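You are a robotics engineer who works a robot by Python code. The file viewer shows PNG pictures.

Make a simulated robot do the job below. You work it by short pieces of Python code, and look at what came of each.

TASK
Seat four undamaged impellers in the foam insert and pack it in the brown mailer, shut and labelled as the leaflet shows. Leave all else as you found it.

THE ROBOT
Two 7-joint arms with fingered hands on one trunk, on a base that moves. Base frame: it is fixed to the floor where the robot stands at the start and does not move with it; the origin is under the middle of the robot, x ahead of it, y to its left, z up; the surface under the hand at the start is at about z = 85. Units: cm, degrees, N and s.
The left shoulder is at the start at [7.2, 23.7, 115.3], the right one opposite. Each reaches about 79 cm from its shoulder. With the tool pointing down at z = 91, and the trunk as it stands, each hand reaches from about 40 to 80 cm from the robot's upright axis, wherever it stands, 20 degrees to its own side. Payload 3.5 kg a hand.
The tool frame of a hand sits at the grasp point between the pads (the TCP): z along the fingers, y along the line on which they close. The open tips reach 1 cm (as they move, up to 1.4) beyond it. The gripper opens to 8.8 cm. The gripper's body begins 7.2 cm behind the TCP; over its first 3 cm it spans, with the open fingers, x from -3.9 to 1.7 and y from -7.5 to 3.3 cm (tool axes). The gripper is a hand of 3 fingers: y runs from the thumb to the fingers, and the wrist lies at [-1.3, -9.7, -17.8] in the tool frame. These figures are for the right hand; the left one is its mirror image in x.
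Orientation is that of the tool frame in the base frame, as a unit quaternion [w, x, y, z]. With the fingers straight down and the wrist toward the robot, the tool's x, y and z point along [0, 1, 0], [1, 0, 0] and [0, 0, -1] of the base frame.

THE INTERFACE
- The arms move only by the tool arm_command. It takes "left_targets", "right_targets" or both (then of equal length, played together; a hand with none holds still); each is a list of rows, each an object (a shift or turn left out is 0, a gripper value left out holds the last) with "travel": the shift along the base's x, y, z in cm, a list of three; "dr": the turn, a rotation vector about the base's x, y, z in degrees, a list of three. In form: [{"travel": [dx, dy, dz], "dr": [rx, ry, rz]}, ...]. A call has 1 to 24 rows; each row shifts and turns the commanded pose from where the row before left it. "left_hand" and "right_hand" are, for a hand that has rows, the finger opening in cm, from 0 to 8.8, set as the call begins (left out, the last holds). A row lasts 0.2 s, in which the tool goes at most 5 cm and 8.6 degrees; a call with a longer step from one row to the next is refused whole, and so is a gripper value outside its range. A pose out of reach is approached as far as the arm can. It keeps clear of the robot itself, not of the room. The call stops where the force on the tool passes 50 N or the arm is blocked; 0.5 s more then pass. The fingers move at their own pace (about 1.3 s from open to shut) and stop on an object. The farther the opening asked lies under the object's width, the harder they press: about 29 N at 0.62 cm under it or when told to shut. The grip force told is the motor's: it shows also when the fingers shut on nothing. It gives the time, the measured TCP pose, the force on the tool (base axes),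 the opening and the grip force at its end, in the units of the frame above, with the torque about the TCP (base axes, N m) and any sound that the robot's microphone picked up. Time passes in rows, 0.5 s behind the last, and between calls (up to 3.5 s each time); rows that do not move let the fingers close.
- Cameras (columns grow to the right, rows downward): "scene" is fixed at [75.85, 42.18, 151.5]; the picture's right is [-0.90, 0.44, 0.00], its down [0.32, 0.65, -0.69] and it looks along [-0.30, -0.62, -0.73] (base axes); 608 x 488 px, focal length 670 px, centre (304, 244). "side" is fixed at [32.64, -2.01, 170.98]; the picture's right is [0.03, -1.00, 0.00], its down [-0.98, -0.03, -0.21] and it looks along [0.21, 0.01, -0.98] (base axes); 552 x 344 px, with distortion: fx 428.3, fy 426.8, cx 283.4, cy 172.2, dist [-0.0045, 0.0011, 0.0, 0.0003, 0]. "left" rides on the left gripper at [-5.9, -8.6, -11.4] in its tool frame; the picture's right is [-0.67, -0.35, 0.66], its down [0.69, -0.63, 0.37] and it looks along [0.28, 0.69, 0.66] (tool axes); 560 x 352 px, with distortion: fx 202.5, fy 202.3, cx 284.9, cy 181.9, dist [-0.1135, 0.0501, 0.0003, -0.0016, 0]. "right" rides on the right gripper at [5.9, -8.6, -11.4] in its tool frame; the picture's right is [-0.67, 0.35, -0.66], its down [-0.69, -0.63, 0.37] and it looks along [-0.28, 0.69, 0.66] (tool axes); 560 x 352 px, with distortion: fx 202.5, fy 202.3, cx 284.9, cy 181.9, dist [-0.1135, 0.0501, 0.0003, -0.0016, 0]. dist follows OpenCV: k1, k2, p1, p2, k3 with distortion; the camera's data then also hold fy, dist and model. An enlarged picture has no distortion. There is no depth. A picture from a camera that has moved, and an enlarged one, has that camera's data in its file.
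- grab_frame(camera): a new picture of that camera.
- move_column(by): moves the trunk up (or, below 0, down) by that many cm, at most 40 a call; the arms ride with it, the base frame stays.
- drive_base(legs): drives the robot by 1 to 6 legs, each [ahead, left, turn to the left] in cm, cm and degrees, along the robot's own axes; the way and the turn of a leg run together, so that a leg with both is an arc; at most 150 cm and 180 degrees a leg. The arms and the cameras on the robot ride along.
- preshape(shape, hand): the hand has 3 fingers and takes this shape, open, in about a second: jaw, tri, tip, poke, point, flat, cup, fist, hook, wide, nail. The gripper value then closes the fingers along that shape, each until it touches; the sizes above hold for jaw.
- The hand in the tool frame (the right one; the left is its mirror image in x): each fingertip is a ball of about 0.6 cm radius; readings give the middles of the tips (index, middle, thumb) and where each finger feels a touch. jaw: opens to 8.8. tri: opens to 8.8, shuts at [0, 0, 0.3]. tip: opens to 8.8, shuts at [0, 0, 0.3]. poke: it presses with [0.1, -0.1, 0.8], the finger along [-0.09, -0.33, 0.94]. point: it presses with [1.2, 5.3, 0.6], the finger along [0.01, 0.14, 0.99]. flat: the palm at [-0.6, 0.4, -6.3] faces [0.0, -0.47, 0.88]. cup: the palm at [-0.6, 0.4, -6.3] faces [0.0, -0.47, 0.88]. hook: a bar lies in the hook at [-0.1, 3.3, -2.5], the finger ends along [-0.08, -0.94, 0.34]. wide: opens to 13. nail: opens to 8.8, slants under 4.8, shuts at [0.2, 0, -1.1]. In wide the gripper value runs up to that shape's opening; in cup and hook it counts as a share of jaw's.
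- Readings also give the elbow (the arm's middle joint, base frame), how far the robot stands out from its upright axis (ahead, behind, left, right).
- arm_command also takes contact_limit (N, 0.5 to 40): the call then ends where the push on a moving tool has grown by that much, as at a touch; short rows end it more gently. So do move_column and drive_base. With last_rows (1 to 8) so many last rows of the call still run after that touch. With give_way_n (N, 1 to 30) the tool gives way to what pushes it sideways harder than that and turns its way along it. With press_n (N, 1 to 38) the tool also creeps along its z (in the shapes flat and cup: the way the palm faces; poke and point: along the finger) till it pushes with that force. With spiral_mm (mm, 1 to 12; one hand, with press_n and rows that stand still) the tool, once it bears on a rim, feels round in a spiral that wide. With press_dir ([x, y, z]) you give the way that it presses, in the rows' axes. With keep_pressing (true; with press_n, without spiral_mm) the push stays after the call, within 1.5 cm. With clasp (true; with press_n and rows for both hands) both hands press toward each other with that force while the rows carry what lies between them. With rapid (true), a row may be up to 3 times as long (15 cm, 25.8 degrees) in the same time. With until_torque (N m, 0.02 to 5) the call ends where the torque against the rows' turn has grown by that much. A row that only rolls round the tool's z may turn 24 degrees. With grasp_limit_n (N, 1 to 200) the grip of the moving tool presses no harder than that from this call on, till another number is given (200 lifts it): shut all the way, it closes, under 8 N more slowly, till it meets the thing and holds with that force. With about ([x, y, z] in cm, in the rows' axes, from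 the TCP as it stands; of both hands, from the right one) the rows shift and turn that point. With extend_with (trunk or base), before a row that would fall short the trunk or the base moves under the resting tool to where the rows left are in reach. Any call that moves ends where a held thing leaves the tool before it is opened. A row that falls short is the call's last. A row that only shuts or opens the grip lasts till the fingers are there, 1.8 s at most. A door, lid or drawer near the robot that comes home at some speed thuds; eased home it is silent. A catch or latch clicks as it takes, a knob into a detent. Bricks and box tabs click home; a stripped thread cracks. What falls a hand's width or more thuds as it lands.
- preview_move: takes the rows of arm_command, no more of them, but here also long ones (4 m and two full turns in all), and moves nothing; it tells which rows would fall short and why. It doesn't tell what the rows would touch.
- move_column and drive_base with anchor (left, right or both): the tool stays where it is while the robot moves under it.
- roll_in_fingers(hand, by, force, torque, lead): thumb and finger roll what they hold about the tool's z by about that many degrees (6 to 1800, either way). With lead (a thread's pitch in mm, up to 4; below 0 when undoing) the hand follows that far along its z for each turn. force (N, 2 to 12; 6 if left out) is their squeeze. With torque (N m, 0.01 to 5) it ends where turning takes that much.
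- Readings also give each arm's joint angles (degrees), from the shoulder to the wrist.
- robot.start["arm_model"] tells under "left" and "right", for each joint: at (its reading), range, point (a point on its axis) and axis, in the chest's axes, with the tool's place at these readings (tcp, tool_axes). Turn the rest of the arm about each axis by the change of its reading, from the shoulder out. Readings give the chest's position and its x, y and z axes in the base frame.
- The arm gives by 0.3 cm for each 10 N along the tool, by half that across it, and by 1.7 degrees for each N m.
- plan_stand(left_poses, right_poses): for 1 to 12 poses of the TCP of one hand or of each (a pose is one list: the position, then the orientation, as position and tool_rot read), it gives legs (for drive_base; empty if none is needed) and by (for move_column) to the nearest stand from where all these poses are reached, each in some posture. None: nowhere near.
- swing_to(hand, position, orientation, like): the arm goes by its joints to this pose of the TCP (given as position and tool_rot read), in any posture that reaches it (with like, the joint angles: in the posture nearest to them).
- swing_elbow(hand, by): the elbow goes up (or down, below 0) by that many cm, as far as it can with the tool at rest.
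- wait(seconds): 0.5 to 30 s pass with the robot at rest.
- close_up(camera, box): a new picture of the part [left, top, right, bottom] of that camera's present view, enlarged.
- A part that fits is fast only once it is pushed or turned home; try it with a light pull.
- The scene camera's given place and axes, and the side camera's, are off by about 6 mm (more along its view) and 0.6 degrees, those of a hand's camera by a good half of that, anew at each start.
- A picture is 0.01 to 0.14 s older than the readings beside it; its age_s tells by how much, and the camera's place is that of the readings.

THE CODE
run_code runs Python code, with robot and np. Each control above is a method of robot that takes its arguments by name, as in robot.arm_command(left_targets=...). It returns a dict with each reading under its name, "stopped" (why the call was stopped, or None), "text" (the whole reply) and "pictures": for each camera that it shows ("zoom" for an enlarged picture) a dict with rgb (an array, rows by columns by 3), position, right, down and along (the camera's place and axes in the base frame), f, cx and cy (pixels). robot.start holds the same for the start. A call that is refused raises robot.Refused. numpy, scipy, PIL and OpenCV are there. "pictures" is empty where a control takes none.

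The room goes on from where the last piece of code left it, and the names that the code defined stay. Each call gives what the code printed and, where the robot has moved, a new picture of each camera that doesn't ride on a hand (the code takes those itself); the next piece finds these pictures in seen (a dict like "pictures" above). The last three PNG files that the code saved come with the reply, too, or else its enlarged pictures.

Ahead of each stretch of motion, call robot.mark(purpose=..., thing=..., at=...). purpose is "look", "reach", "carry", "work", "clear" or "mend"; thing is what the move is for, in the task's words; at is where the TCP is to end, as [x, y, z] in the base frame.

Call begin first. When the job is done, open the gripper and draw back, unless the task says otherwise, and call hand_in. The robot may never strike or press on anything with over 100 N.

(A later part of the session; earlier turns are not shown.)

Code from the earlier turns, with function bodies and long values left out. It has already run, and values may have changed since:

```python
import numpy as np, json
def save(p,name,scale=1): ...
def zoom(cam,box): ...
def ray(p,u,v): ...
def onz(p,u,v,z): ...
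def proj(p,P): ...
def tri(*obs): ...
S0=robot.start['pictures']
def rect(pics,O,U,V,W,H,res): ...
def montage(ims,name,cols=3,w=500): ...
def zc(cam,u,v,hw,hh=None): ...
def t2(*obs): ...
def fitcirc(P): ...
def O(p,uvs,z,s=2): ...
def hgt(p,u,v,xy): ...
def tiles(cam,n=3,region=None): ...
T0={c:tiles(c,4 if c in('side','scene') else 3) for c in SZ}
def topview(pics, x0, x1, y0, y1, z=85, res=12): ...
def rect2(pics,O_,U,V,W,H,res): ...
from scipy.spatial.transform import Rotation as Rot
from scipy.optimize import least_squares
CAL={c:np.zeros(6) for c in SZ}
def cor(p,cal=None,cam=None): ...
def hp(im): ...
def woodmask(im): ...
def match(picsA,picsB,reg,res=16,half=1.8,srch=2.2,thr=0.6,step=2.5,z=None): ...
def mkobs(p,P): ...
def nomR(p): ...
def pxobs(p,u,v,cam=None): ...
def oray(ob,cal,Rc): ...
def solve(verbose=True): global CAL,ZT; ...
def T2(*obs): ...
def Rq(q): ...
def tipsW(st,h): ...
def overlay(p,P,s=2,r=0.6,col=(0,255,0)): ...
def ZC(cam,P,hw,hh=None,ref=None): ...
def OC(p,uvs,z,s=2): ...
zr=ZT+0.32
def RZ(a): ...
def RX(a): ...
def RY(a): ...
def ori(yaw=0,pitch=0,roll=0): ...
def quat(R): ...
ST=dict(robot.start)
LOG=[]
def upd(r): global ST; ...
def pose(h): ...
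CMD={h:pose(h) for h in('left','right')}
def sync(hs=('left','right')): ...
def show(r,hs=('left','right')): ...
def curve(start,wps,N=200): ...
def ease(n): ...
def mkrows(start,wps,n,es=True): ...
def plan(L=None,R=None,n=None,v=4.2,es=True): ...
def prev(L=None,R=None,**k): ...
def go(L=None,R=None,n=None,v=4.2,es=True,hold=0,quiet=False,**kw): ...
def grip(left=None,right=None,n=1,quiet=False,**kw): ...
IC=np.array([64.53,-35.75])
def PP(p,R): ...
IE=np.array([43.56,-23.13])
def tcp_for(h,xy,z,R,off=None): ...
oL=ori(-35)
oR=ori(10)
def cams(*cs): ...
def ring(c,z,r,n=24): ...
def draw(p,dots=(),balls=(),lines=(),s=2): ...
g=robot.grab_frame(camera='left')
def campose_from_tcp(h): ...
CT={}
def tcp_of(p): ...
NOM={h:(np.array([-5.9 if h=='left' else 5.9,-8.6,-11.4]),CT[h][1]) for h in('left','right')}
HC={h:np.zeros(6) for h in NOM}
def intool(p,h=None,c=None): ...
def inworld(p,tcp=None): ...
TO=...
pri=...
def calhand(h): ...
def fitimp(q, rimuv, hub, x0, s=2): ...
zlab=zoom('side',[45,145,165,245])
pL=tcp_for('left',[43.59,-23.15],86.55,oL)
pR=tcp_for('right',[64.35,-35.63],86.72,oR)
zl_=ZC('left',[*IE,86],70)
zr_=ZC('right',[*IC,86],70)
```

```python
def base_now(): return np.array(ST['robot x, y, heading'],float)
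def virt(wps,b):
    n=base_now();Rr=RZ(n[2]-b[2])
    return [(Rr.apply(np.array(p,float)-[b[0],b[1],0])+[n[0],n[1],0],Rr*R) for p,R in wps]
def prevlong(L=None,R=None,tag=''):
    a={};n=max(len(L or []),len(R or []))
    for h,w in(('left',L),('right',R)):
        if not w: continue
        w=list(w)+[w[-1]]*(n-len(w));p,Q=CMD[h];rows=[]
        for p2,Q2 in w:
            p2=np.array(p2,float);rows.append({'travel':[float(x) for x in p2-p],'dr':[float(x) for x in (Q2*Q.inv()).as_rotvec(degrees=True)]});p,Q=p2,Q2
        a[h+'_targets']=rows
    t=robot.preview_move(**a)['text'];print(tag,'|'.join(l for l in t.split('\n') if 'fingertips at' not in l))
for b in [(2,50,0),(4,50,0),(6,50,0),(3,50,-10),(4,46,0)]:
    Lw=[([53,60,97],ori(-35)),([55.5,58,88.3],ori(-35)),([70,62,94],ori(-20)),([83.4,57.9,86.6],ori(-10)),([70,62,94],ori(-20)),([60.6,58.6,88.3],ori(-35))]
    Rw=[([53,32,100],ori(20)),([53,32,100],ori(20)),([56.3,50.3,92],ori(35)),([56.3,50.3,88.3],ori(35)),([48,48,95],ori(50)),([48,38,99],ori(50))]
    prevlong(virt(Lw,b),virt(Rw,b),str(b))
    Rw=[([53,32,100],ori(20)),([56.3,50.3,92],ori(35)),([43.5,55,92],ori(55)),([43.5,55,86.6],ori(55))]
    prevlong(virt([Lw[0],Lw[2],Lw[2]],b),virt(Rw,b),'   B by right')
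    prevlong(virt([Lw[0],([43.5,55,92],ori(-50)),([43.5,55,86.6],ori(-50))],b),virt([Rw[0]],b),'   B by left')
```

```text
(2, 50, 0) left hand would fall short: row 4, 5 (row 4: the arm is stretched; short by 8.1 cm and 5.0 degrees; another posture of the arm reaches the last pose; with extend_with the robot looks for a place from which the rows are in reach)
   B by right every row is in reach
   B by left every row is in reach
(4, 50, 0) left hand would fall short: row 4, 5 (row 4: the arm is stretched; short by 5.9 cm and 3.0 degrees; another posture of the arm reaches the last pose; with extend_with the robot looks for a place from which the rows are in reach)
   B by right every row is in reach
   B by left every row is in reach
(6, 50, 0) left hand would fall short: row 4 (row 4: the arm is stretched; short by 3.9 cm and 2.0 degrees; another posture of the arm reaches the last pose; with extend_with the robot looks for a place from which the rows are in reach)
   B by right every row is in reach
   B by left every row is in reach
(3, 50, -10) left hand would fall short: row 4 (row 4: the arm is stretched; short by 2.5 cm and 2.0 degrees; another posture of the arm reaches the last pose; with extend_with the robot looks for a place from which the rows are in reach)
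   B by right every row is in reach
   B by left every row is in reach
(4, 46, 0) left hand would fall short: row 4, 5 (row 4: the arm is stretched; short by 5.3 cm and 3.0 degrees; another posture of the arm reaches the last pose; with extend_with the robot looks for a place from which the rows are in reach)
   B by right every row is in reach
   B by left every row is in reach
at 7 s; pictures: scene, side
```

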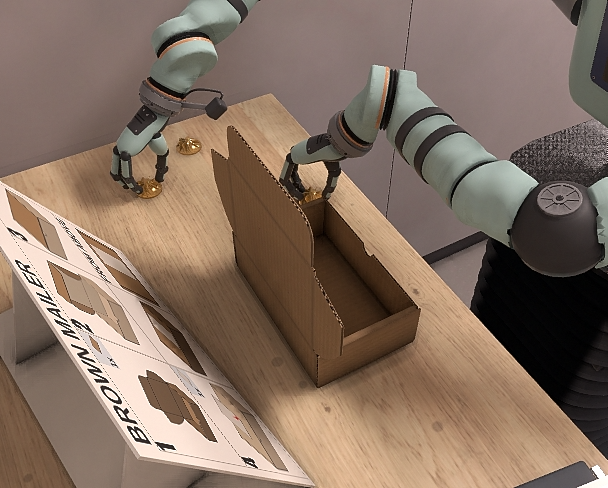

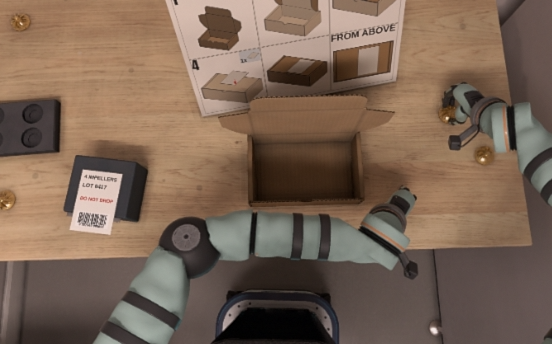

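```python
for b in [(6,47,-5),(5,47,-10),(7,45,-5),(5,44,-12)]:
  for yaw in(-30,-10,10,30):
    Lw=[([53,60,97],ori(-35)),([55.5,58,88.3],ori(-35)),([70,62,92],ori(yaw/2-15)),([83.4,57.9,89],ori(yaw)),([83.4,57.9,86.6],ori(yaw))]
    Rw=[([53,32,100],ori(20))]
    prevlong(virt(Lw,b),virt(Rw,b),str((b,yaw)))
```

```text
((6, 47, -5), -30) left hand would fall short: row 4, 5 (row 4: the arm is stretched; short by 1.8 cm and 0.0 degrees; the last pose is in reach with the trunk moved by -15.0 cm; with extend_with the robot looks for a place from which the rows are in reach)
((6, 47, -5), -10) left hand would fall short: row 4, 5 (row 4: the arm is stretched; short by 0.6 cm and 0.0 degrees; the last pose is in reach with the trunk moved by -10.0 cm; with extend_with the robot looks for a place from which the rows are in reach)
((6, 47, -5), 10) left hand would fall short: row 4, 5 (row 4: the arm is stretched; short by 0.8 cm and 1.0 degrees; the last pose is in reach with the trunk moved by -10.0 cm; with extend_with the robot looks for a place from which the rows are in reach)
((6, 47, -5), 30) left hand would fall short: row 4, 5 (row 4: the arm is stretched; short by 1.8 cm and 4.0 degrees; the last pose is in reach with the trunk moved by -15.0 cm; with extend_with the robot looks for a place from which the rows are in reach)
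((5, 47, -10), -30) left hand would fall short: row 4, 5 (row 4: the arm is stretched; short by 0.8 cm and 0.0 degrees; the last pose is in reach with the trunk moved by -10.0 cm; with extend_with the robot looks for a place from which the rows are in reach)
((5, 47, -10), -10) every row is in reach
((5, 47, -10), 10) every row is in reach
((5, 47, -10), 30) left hand would fall short: row 4, 5 (row 4: the arm is stretched; short by 0.8 cm and 2.0 degrees; the last pose is in reach with the trunk moved by -15.0 cm; with extend_with the robot looks for a place from which the rows are in reach)
((7, 45, -5), -30) left hand would fall short: row 4, 5 (row 4: the arm is stretched; short by 0.7 cm and 0.0 degrees; the last pose is in reach with the trunk moved by -10.0 cm; with extend_with the robot looks for a place from which the rows are in reach)
((7, 45, -5), -10) every row is in reach
((7, 45, -5), 10) every row is in reach
((7, 45, -5), 30) left hand would fall short: row 4, 5 (row 4: the arm is stretched; short by 0.6 cm and 1.0 degrees; the last pose is in reach with the trunk moved by -10.0 cm; with extend_with the robot looks for a place from which the rows are in reach)
((5, 44, -12), -30) every row is in reach
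((5, 44, -12), -10) every row is in reach
((5, 44, -12), 10) every row is in reach
((5, 44, -12), 30) every row is in reach
at 7 s; pictures: scene, side
```

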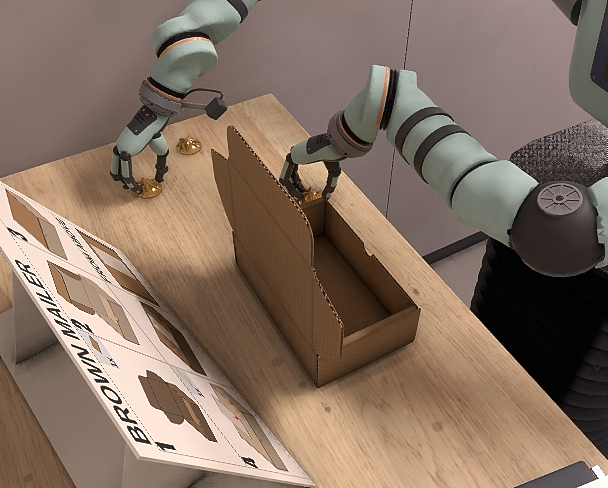

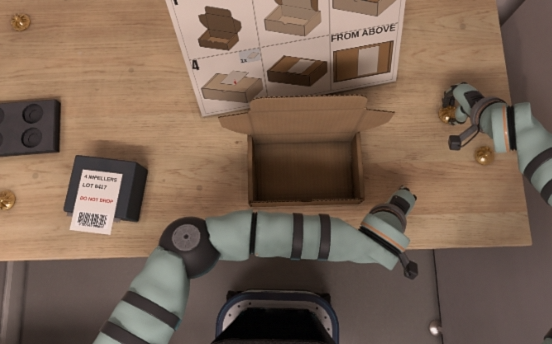

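```python
robot.mark(purpose='carry',thing='two impellers to the foam insert',at=[55.5,58.0,88.3])
pL=CMD['left'][0];pR=CMD['right'][0]
r=go(L=[(pL+[0,0,4],oL),([43.5,-21.5,95],ori(-35)),([43.5,-8,97.5],ori(-32)),([45,18.5,96.5],ori(-27))],
     R=[(pR+[0,0,3],oR),([61,-35,95],ori(12)),([50,-29,99],ori(20)),([44,-16,99],ori(30))])
c=cams('left','right');montage([c['left'],c['right']],'a.png',2,800)
```

```text
t 9.1 stopped: stopped in row 6 (right hand): the held thing left the tool; the commanded pose is now the measured one
  left [ 43.62 -19.46  95.76] err [ -1.38 -37.96  -0.74] [-0.2  -0.12 -7.46] F [0.2, 0.2, -0.9] T [0.03, -0.03, -0.01] open 2.13 grip 7.9
  right [ 61.37 -35.14  94.76] err [ 17.37 -19.14  -4.24] [  0.24  -0.27 -18.14] F [0.0, -0.4, -0.5] T [0.0, 0.0, -0.02] open 0.54 grip 0.0
    left_fingertips: [[-0.46, 1.48, 0.35], [0.93, 1.5, 0.3], [0.12, -2.15, 0.26]]
    left_touch: [[-0.51, 1.18, 0.34], [0.83, 1.08, 0.33], [-0.05, -1.66, 0.23]]
    left_joint angles: [92.2, 9.1, -69.1, 89.4, 75.6, -92.6, 92.8]
    left_elbow: [36.65, 16.51, 111.86]
    right_fingertips: [[0.49, 0.56, 0.33], [-0.9, 0.83, 0.3], [0.01, -0.99, 0.29]]
    right_joint angles: [98.3, 77.2, -104.5, 87.0, -97.1, 37.3, -167.4]
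    right_elbow: [25.91, -46.47, 122.58]
    left joints allow a turn about the tool's z of: [110.0, -60.0]
    right joints allow a turn about the tool's z of: [140.0, 0.0]
    robot x, y, heading: [-0.21, -0.07, 0.0]
    chest position: [1.8, -0.37, 114.89]
    stopped in row 6 (right hand): the held thing left the tool; the commanded pose is now the measured one
at 9 s; pictures: scene, side, a.png
```

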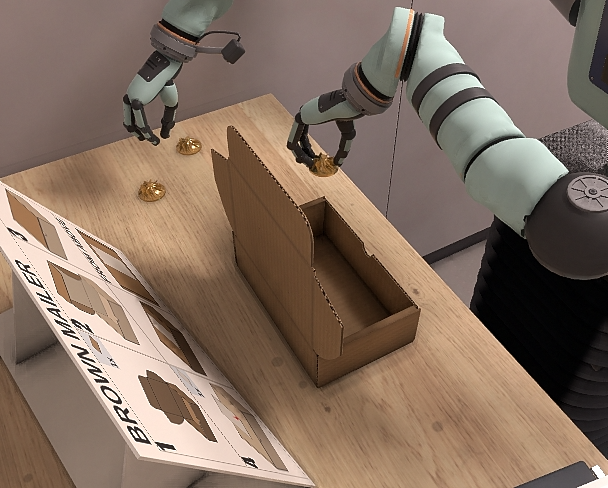

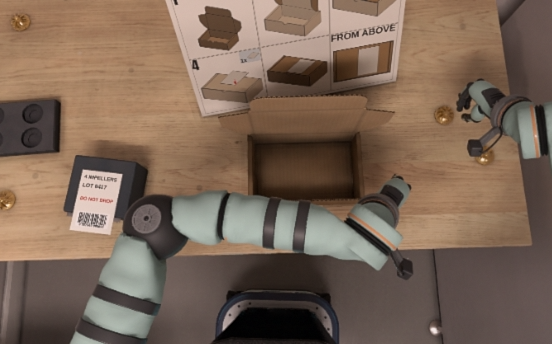

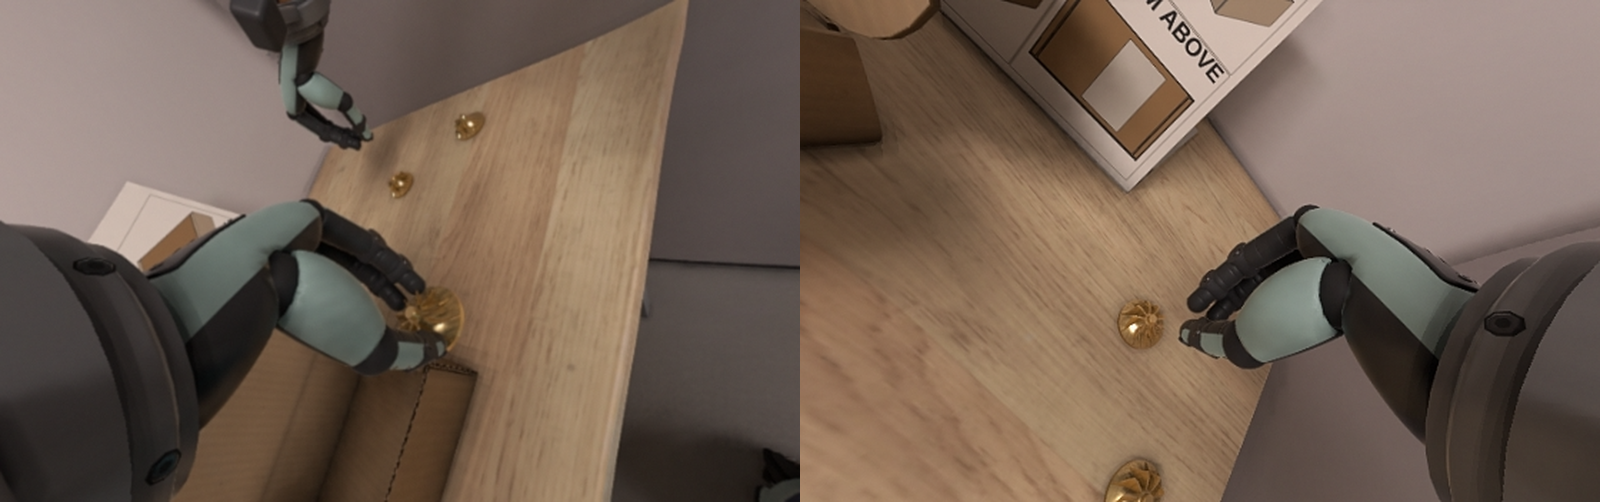

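```python
zr_=ZC('right',[64,-35,86],40);zl_=ZC('left',pose('left')[0]+[0,0,-.7],70);zs_=ZC('side',[64,-35,86],20)
save(zr_,'a.png',2);save(zl_,'b.png',2);save(zs_,'c.png',2)
print(LOG[-1]['text'])
```

```text
time: 9.1
left_position: [43.62, -19.46, 95.76]
left_tool_rot: [0.002, 0.885, 0.466, 0.0]
left_wrist_force: [0.2, 0.2, -0.9]
left_ft_torque: [0.03, -0.03, -0.01]
left_opening: 2.13
left_grip_force: 7.9
left_shape: jaw
left_fingertips: [[-0.46, 1.48, 0.35], [0.93, 1.5, 0.3], [0.12, -2.15, 0.26]]
left_touch: [[-0.51, 1.18, 0.34], [0.83, 1.08, 0.33], [-0.05, -1.66, 0.23]]
left_joint angles: [92.2, 9.1, -69.1, 89.4, 75.6, -92.6, 92.8]
left_elbow: [36.65, 16.51, 111.86]
right_position: [61.37, -35.14, 94.76]
right_tool_rot: [0.001, 0.63, 0.776, 0.003]
right_wrist_force: [0.0, -0.4, -0.5]
right_ft_torque: [0.0, 0.0, -0.02]
right_opening: 0.54
right_grip_force: 0.0
right_shape: jaw
right_fingertips: [[0.49, 0.56, 0.33], [-0.9, 0.83, 0.3], [0.01, -0.99, 0.29]]
right_joint angles: [98.3, 77.2, -104.5, 87.0, -97.1, 37.3, -167.4]
right_elbow: [25.91, -46.47, 122.58]
left joints allow a turn about the tool's z of: [110.0, -60.0]
right joints allow a turn about the tool's z of: [140.0, 0.0]
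trunk travel left (down, up): [-22.6, 22.9]
robot x, y, heading: [-0.21, -0.07, 0.0]
stands out: [65.9, 23.0, 30.4, 54.2]
chest position: [1.8, -0.37, 114.89]
chest axes: [[0.9895, 0.0004, -0.1447], [0.0001, 1.0, 0.0035], [0.1447, -0.0035, 0.9895]]
stopped in row 6 (right hand): the held thing left the tool; the commanded pose is now the measured one
at 9 s; pictures: a.png, b.png, c.png
```

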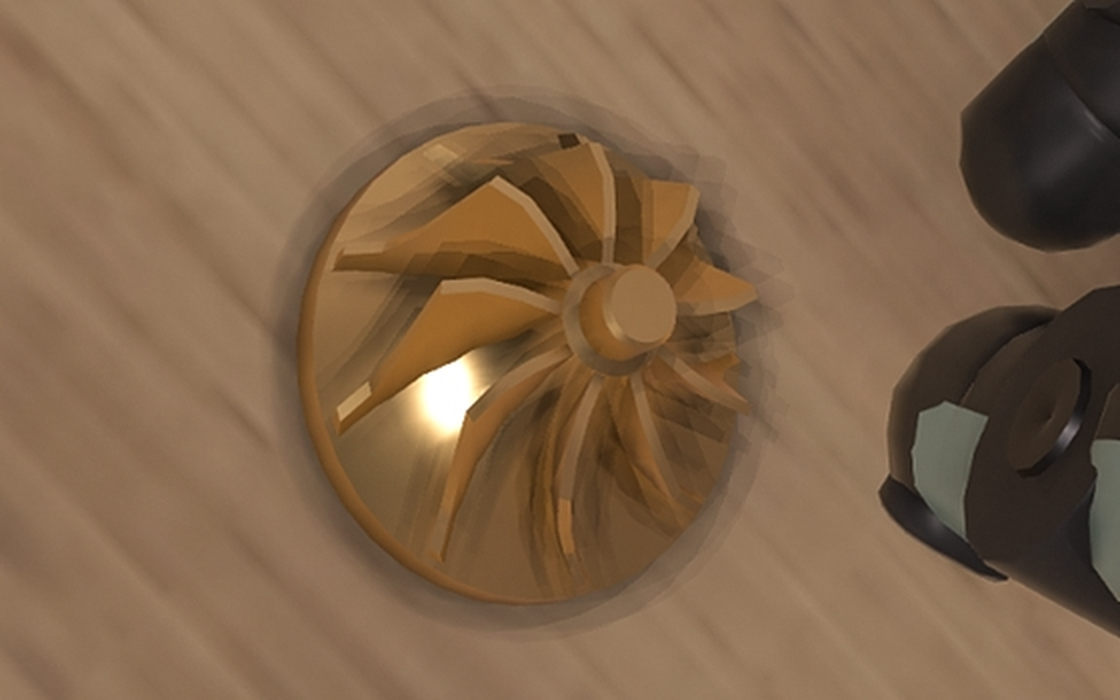

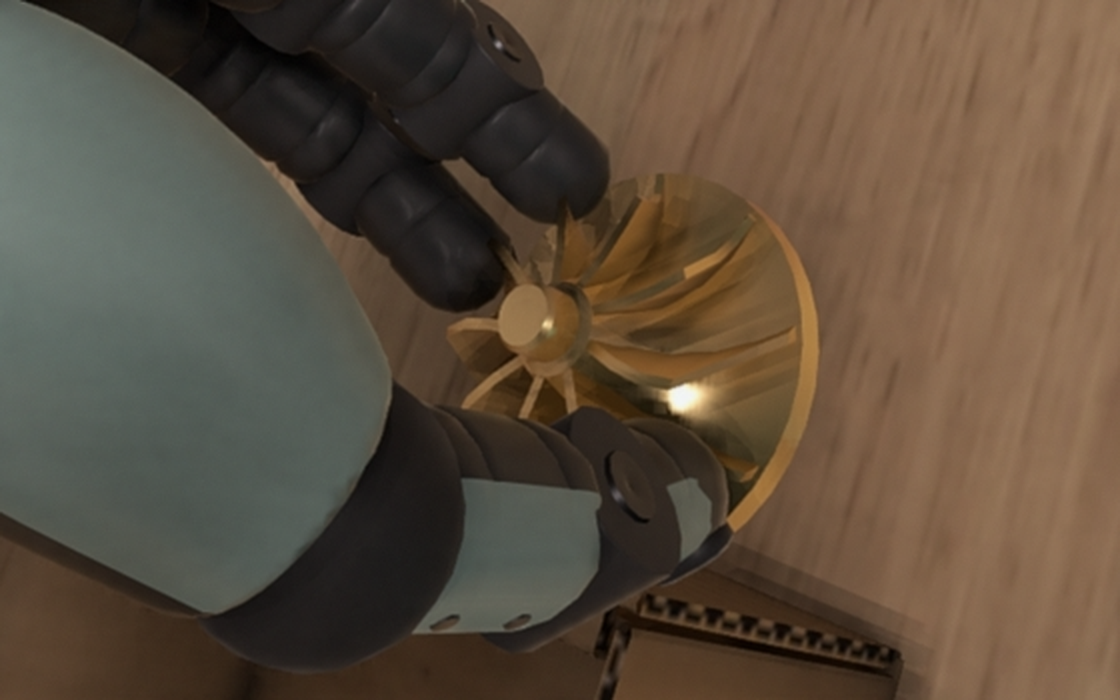

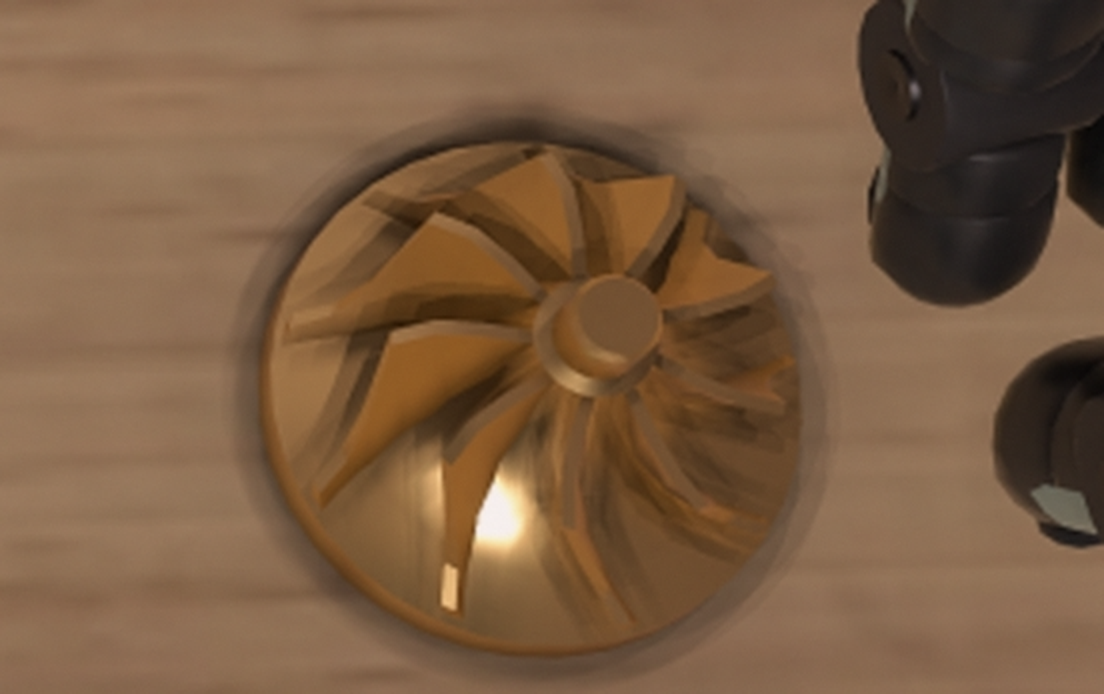

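```python
def fit_in_tool(p,rimuv,hub,s=2):
    q=intool(p)
    def f(x):
        n=Rot.from_rotvec([x[3],x[4],0]).apply([0,0,-1.]);c=x[:3];r=[]
        def hit(u,v,hh):
            o,d=ray(q,u/s,v/s);return o+d*((c+hh*n-o)@n)/(d@n)-(c+hh*n)
        r=[np.linalg.norm(hit(u,v,0.32))-2.01 for u,v in rimuv]
        r+=list(hit(*hub,2.0));r+=[x[3]*0.3,x[4]*0.3]
        return r
    so=least_squares(f,[0,0,1.6,0,0]);return so.x[:3],np.degrees(so.x[3:]),np.round(so.fun,2)
print('left held',fit_in_tool(zl_,[(620,180),(665,173),(720,187),(765,228),(792,285),(800,345),(790,410),(765,470),(735,508)],(523,316)))
print('side',fitcirc(OC(zs_,[(272,380),(290,280),(370,185),(520,142),(790,350),(797,470),(720,590),(560,648),(420,612),(310,500)],zr)))
xr,e=fitimp(inworld(zr_),[(313,340),(330,245),(400,160),(500,122),(560,127),(735,350),(700,510),(610,588),(520,600),(420,555),(340,455)],(642,304),[64,-35,85.1]);print(xr,e)
```

```text
left held (array([ 0.21, -0.25,  1.52]), array([-0.18,  2.6 ]), array([-0.  ,  0.  ,  0.01, -0.01, -0.01, -0.  ,  0.  ,  0.01, -0.  ,
       -0.01,  0.01,  0.  , -0.  ,  0.01]))
side (array([ 64.03, -34.96]), np.float64(2.028), array([-0.  ,  0.01,  0.01,  0.  , -0.03,  0.01,  0.  ,  0.02,  0.01,
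       -0.03]))
[ 63.71 -34.97  85.19] [-0.    0.02 -0.01  0.    0.01 -0.03  0.    0.03  0.02 -0.02 -0.02  0.
  0.01]
at 9 s; pictures: none, as the robot has not moved
```

```python
oR=ori(12);pR=tcp_for('right',[63.75,-34.95],86.62,oR,np.array([-0.2,-0.1,0]))
robot.mark(purpose='mend',thing='slipped impeller',at=[float(x) for x in pR])
r=go(R=[(pR+[-0.2,0,4],oR),(pR,oR)],n=7,right_hand=5.0)
zr_=ZC('right',[64,-35,86],70);save(zr_,'a.png',2)
```

```text
t 10.9 stopped: None
  right [ 63.82 -34.37  86.76] err [0.01 0.36 0.14] [-0.07 -0.09  0.25] F [-0.1, -0.4, -0.2] T [0.03, 0.05, 0.03] open 4.86 grip 0.0
    right_fingertips: [[0.45, 3.1, 0.38], [-1.11, 3.06, 0.4], [0.09, -3.3, 0.32]]
    right_joint angles: [88.1, 67.1, -102.9, 75.1, -94.6, 29.5, -168.6]
    right_elbow: [29.65, -44.05, 117.95]
    right joints allow a turn about the tool's z of: [0.0, 0.0]
    robot x, y, heading: [-0.21, -0.07, 0.0]
    chest position: [1.67, -0.16, 114.72]
at 11 s; pictures: scene, side, a.png
```

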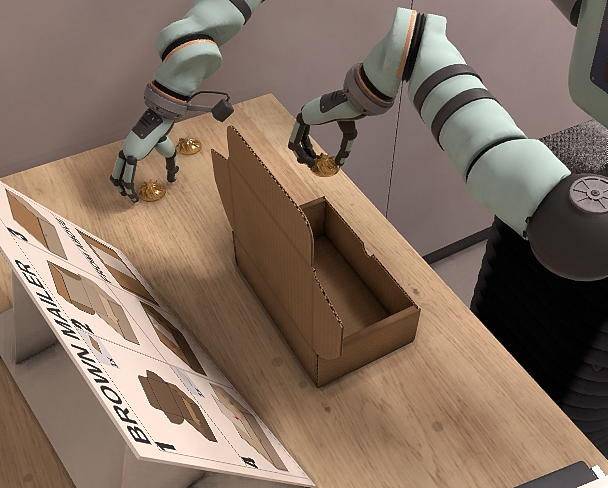

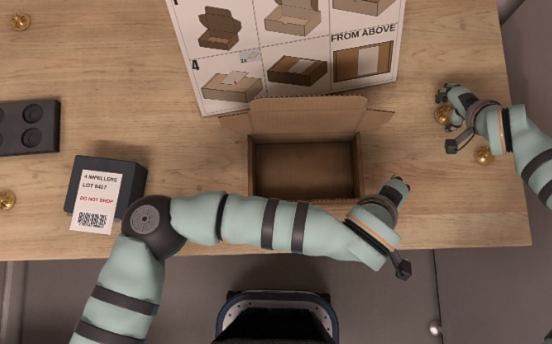

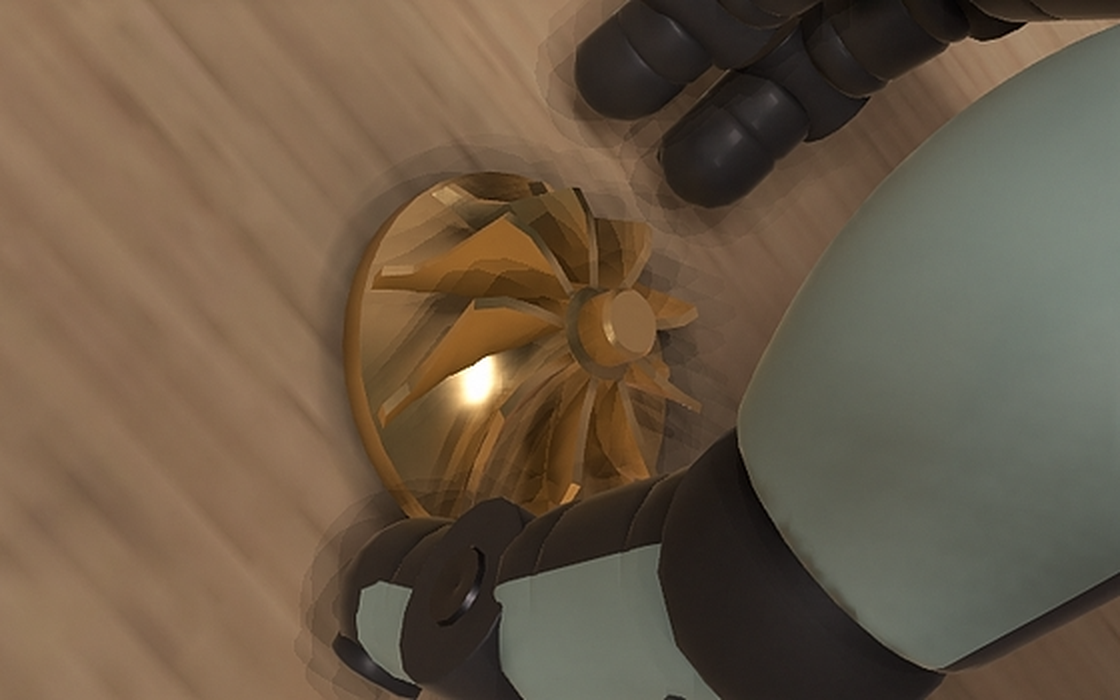

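```python
print('right',fit_in_tool(zr_,[(485,171),(440,183),(400,215),(372,265),(359,330),(365,395),(385,450),(420,505),(665,420),(655,475)],(634,319)))
```

```text
right (array([-0.36, -0.14,  1.49]), array([0.86, 0.12]), array([ 0.01, -0.  , -0.01, -0.01,  0.  ,  0.01, -0.  ,  0.  , -0.01,
        0.01,  0.01,  0.01,  0.  ,  0.  ,  0.  ]))
at 11 s; pictures: none, as the robot has not moved
```

```python
r=grip(right=0,grasp_limit_n=9)
robot.mark(purpose='carry',thing='two impellers to the foam insert',at=[55.5,58.0,88.3])
if len(ST.get('right_touch',[]))>=3 and ST['right_opening']>1.9:
    pR=CMD['right'][0]
    r=go(L=[([43.5,-18.5,96.5],ori(-34)),([43.5,-8,97.5],ori(-32)),([45,18.5,96.5],ori(-27))],
     R=[(pR+[0,0,3],oR),([61,-35,95],ori(14)),([50,-29,99],ori(22)),([44,-16,99],ori(30))],n=15)
    zr_=ZC('right',CMD['right'][0]+[0,0,-.7],70);save(zr_,'a.png',2)
```

```text
t 12.8 stopped: None
  right [ 63.83 -34.36  86.76] err [0.02 0.37 0.14] [-0.23 -0.11  0.34] F [-0.5, -0.2, 0.7] T [0.01, 0.01, 0.01] open 2.21 grip 6.2
    right_mean force: [0.09, 0.11, 0.19]
    right_fingertips: [[0.61, 1.4, 0.29], [-0.99, 1.67, 0.31], [0.12, -1.92, 0.22]]
    right_touch: [[0.35, 1.05, 0.3], [-0.93, 1.24, 0.3], [-0.08, -1.51, 0.21]]
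    right_joint angles: [88.1, 67.1, -103.0, 75.1, -94.7, 29.4, -168.5]
    right_elbow: [29.54, -44.0, 118.01]
    right joints allow a turn about the tool's z of: [0.0, 0.0]
    robot x, y, heading: [-0.21, -0.07, 0.0]
    chest position: [1.68, -0.17, 114.72]
t 17.0 stopped: None
  left [44.94 18.44 96.69] err [-0.06 -0.06  0.19] [-0.39 -0.24 -0.33] F [0.0, 0.2, -1.2] T [0.0, -0.02, 0.0] open 2.23 grip 8.2
  right [ 43.82 -15.74  98.98] err [-0.18  0.26 -0.02] [-0.17 -0.3  -0.16] F [0.1, -0.3, -1.1] T [-0.02, -0.04, 0.0] open 2.32 grip 9.3
    left_fingertips: [[-0.46, 1.48, 0.35], [0.93, 1.5, 0.3], [0.03, -2.09, 0.23]]
    left_touch: [[-0.48, 1.18, 0.39], [0.74, 1.1, 0.26], [-0.04, -1.65, 0.23]]
    left_joint angles: [63.4, 78.3, -52.2, 131.8, 83.1, -73.1, 67.4]
    left_elbow: [22.8, 49.73, 114.29]
    right_fingertips: [[0.57, 1.41, 0.33], [-1.03, 1.83, 0.41], [-0.01, -1.9, 0.18]]
    right_touch: [[0.25, 1.07, 0.3], [-0.82, 1.32, 0.26], [-0.11, -1.5, 0.17]]
    right_joint angles: [108.8, 80.5, -100.0, 134.0, -129.6, 53.9, -134.0]
    right_elbow: [24.4, -46.53, 126.24]
    left joints allow a turn about the tool's z of: [120.0, -70.0]
    right joints allow a turn about the tool's z of: [360.0, -20.0]
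    robot x, y, heading: [-0.21, -0.07, 0.0]
    chest position: [1.71, 0.05, 114.71]
at 17 s; pictures: scene, side, a.png
```

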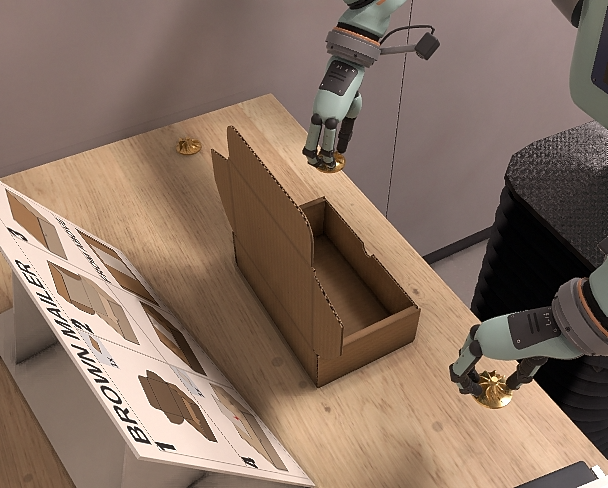

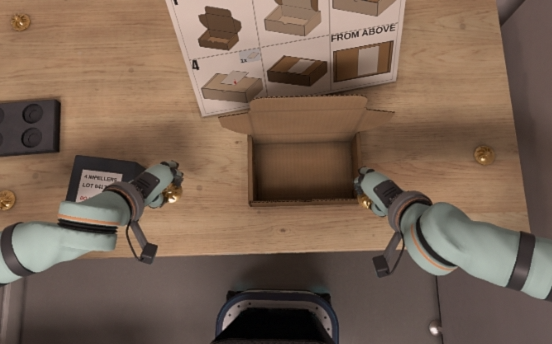

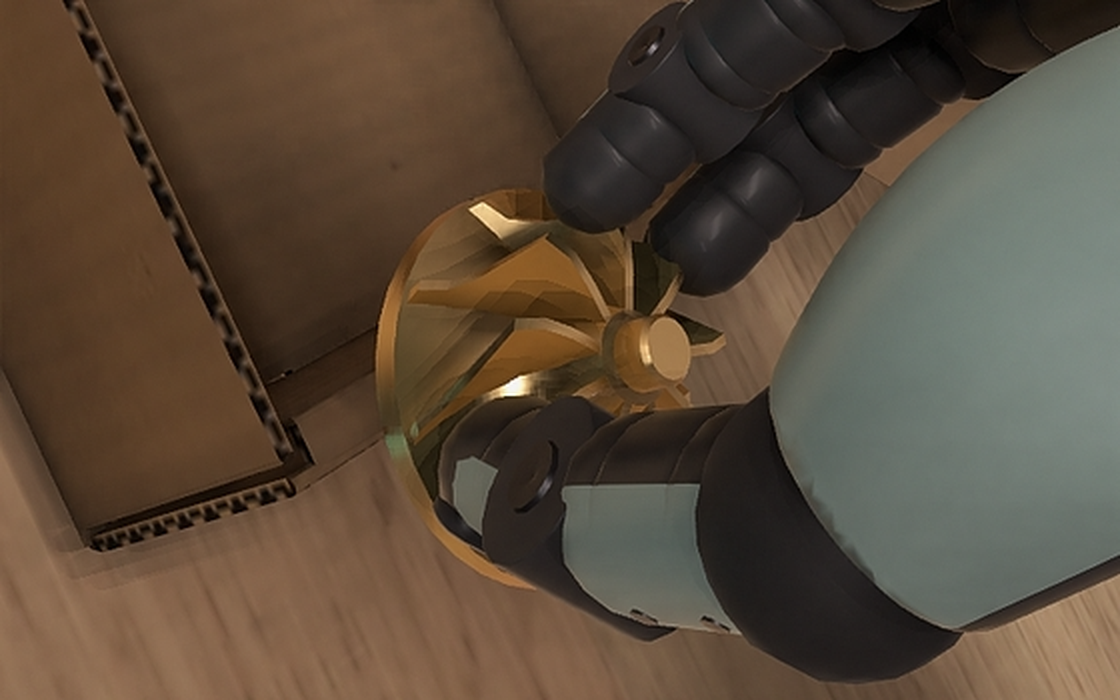

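```python
def drive(legs,**kw):
    b0=base_now();r=upd(robot.drive_base(legs=legs,**kw));b1=base_now();Rr=RZ(b1[2]-b0[2])
    if 'anchor' not in kw:
        for h in CMD: CMD[h]=(Rr.apply(CMD[h][0]-[b0[0],b0[1],0])+[b1[0],b1[1],0],Rr*CMD[h][1])
    show(r);return r
r=drive([[4.2,45.3,-8]])
c=cams('left','right');save(c['left'],'a.png',2);save(c['right'],'b.png',2)
```

```text
t 19.9 stopped: None
  left [54.44 57.78 96.69] err [ 0.16 -0.61  0.19] [-0.25 -0.26 -0.53] F [0.0, 0.3, -1.8] T [0.01, 0.01, -0.01] open 2.23 grip 8.5
  right [48.82 23.92 99.02] err [ 0.21 -0.43  0.02] [-0.16 -0.44 -0.28] F [-0.2, 0.2, -1.0] T [0.0, 0.01, 0.0] open 2.22 grip 9.3
    left_fingertips: [[-0.46, 1.48, 0.35], [0.93, 1.5, 0.3], [0.03, -2.09, 0.23]]
    left_touch: [[-0.43, 1.19, 0.43], [0.71, 1.04, 0.32], [0.0, -1.7, 0.33]]
    left_joint angles: [63.4, 78.3, -52.2, 131.8, 83.1, -73.1, 67.4]
    left_elbow: [37.05, 91.69, 114.89]
    right_fingertips: [[0.57, 1.41, 0.33], [-0.83, 1.63, 0.31], [0.09, -1.82, 0.19]]
    right_touch: [[0.27, 1.16, 0.37], [-0.86, 1.39, 0.36], [0.04, -1.5, 0.18]]
    right_joint angles: [108.8, 80.5, -100.0, 134.1, -129.7, 53.9, -133.9]
    right_elbow: [25.16, -3.86, 126.33]
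    robot x, y, heading: [6.97, 46.13, -7.8]
    chest position: [9.14, 45.35, 114.79]
at 20 s; pictures: scene, side, a.png, b.png
```

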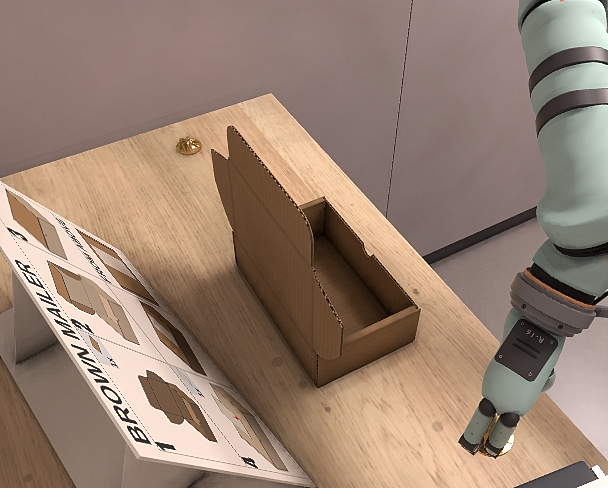

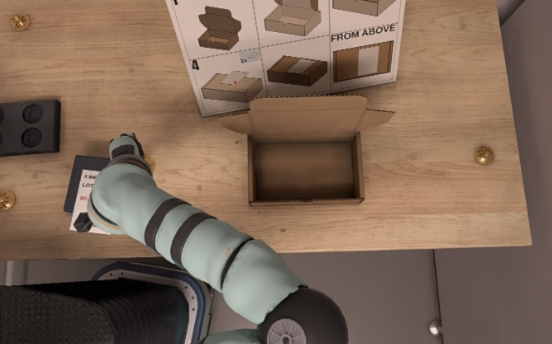

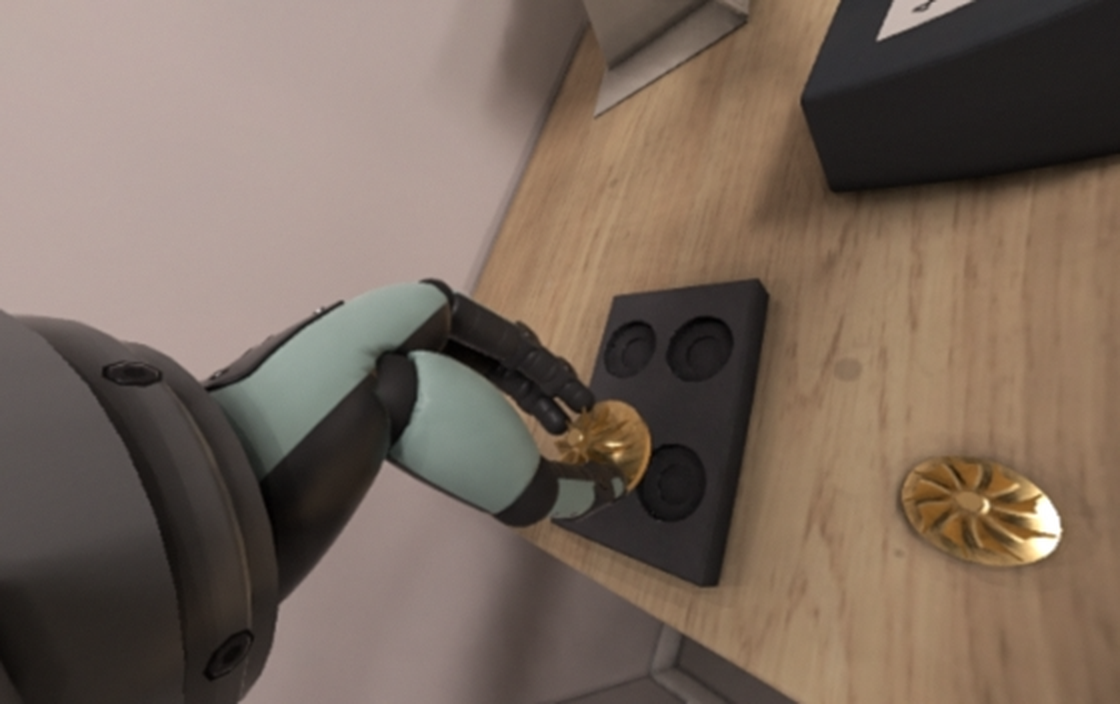

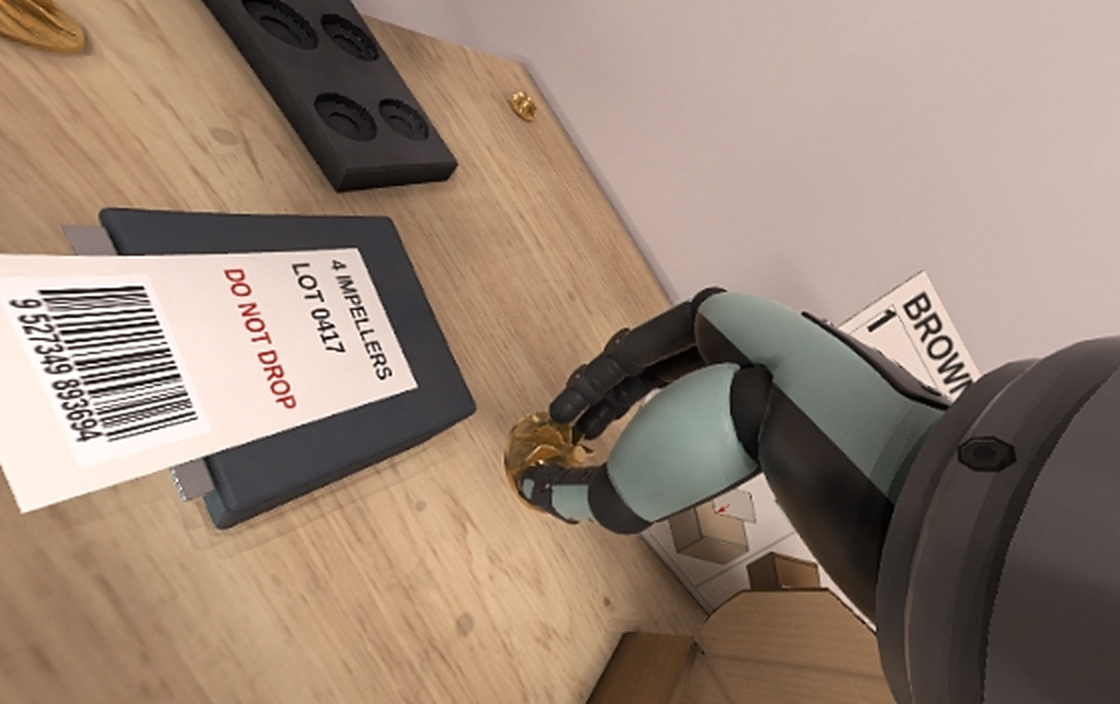

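```python
def Z(cam,u,v,hw):
    p=zc(cam,u,v,hw);p['cam']=cam;return p
HELD={'left':(303,226),'right':(272,228)}
zl_=Z('left',303,226,60);zr_=Z('right',272,228,60);zB2=Z('left',490,255,60);zF=Z('left',335,215,140)
montage([zl_,zr_],'a.png',1,1120);save(zB2,'b.png',2);save(zF,'c.png',2)
```

```text
at 20 s; pictures: a.png, b.png, c.png
```

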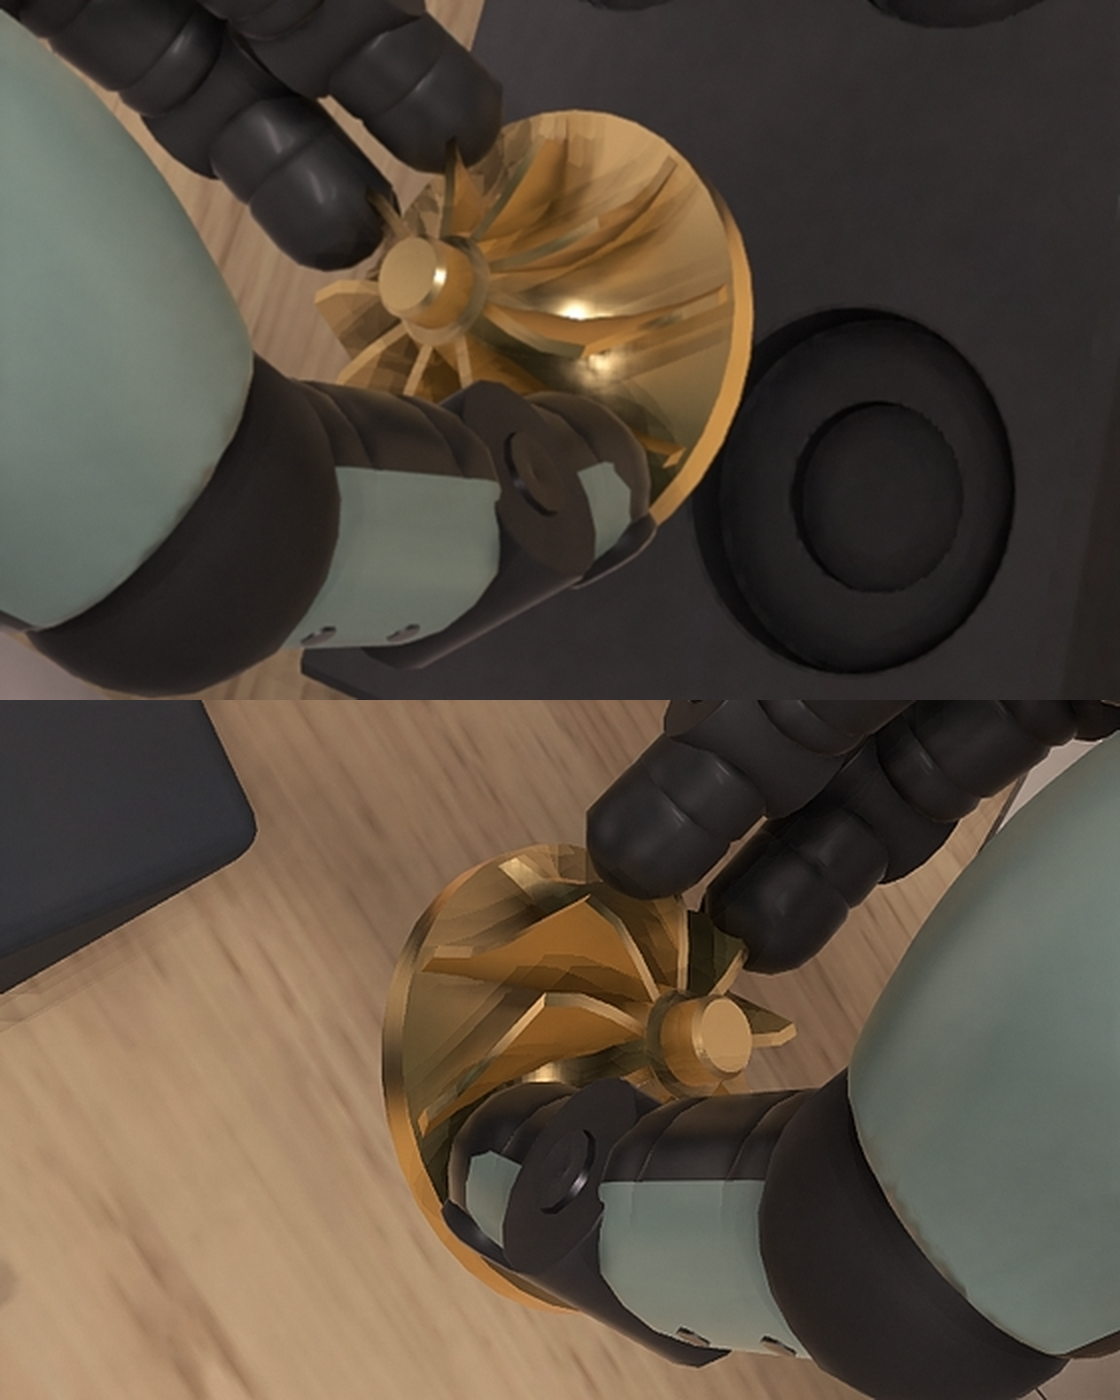

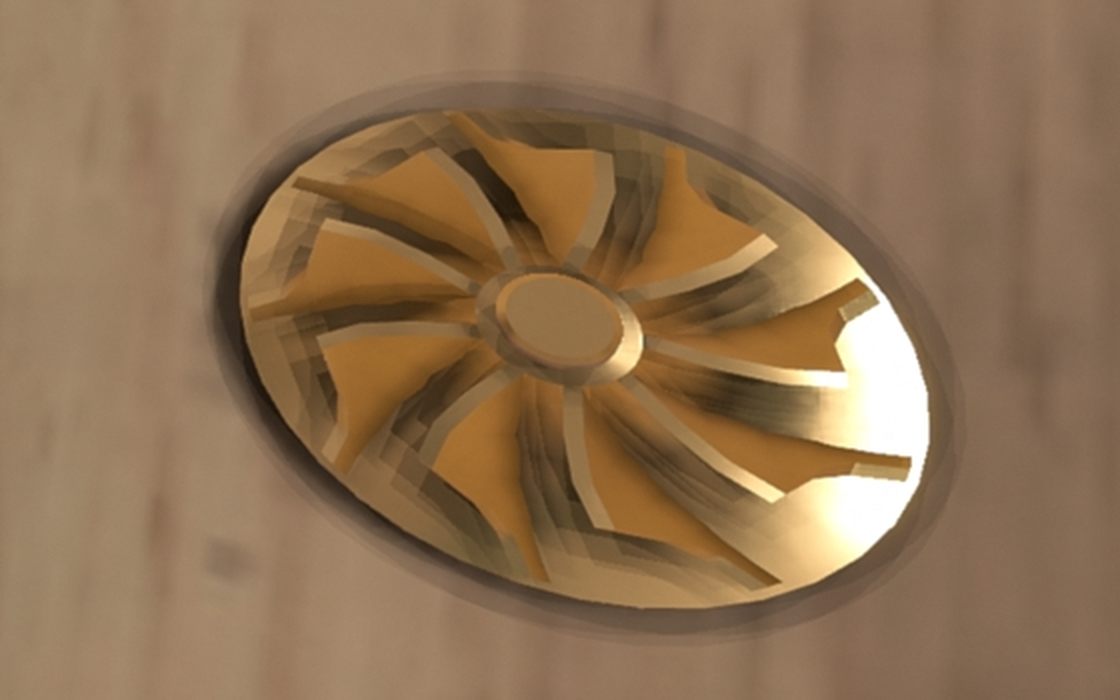

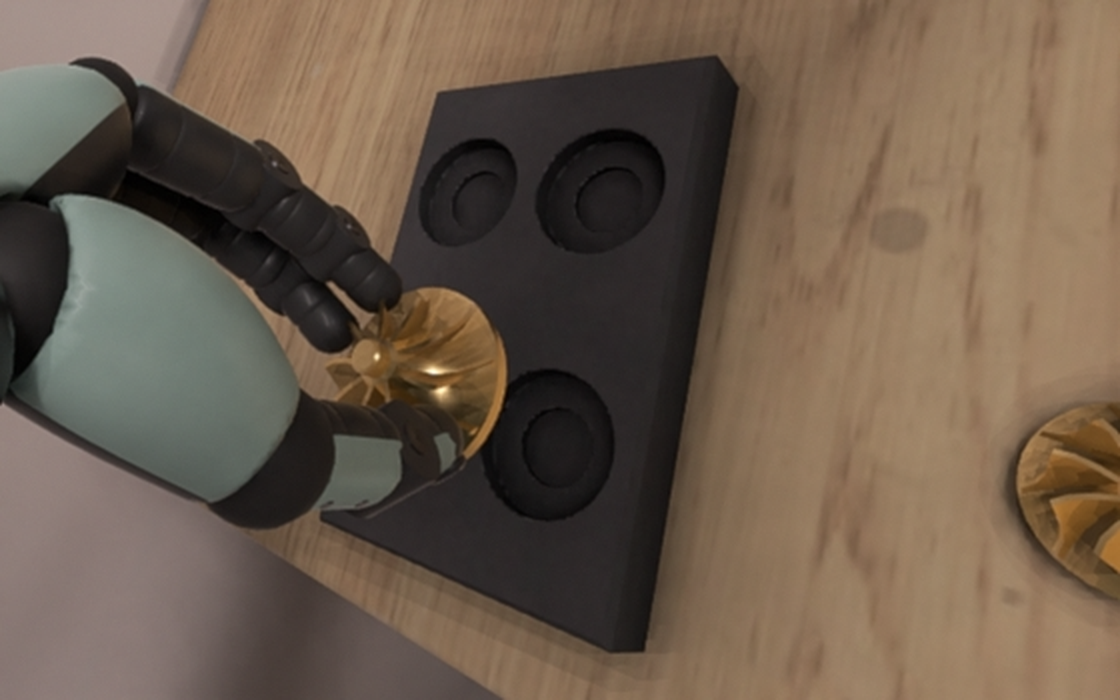

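```python
HL=fit_in_tool(zl_,[(520,118),(575,110),(640,128),(700,183),(728,250),(733,310),(720,390),(690,455),(655,500),(345,345)],(406,275));print('left',HL)
HR=fit_in_tool(zr_,[(u,v-700) for u,v in[(570,843),(520,850),(465,885),(420,950),(402,1030),(406,1110),(430,1190),(744,1092)]],(726,331));print('right',HR)
def gam(p,g=0.55,gain=1.6):
    return np.clip(255*((np.array(p['rgb'] if isinstance(p,dict) else p)/255.*gain)**g),0,255)
TL1=tiles('left',4,(260,120,420,310))
sync(['left','right'])
W1=[inworld(p) for p in TL1]
im=topview(W1,51,67,44,66,z=87.4,res=50);save(gam(im),'a.png')
im=topview([cor(p) for p in T0['side']],51,67,44,66,z=87.43,res=50);save(gam(im),'b.png')
```

```text
left (array([ 0.15, -0.32,  1.41]), array([0.18, 3.82]), array([-0.01,  0.  , -0.  ,  0.  ,  0.01,  0.  ,  0.  , -0.  , -0.01,
        0.  ,  0.01, -0.01, -0.  ,  0.  ,  0.02]))
right (array([-0.39, -0.3 ,  1.54]), array([0.49, 4.51]), array([ 0.03, -0.01, -0.04, -0.01, -0.  ,  0.01,  0.03, -0.01,  0.02,
        0.03, -0.  ,  0.  ,  0.02]))
at 20 s; pictures: a.png, b.png
```

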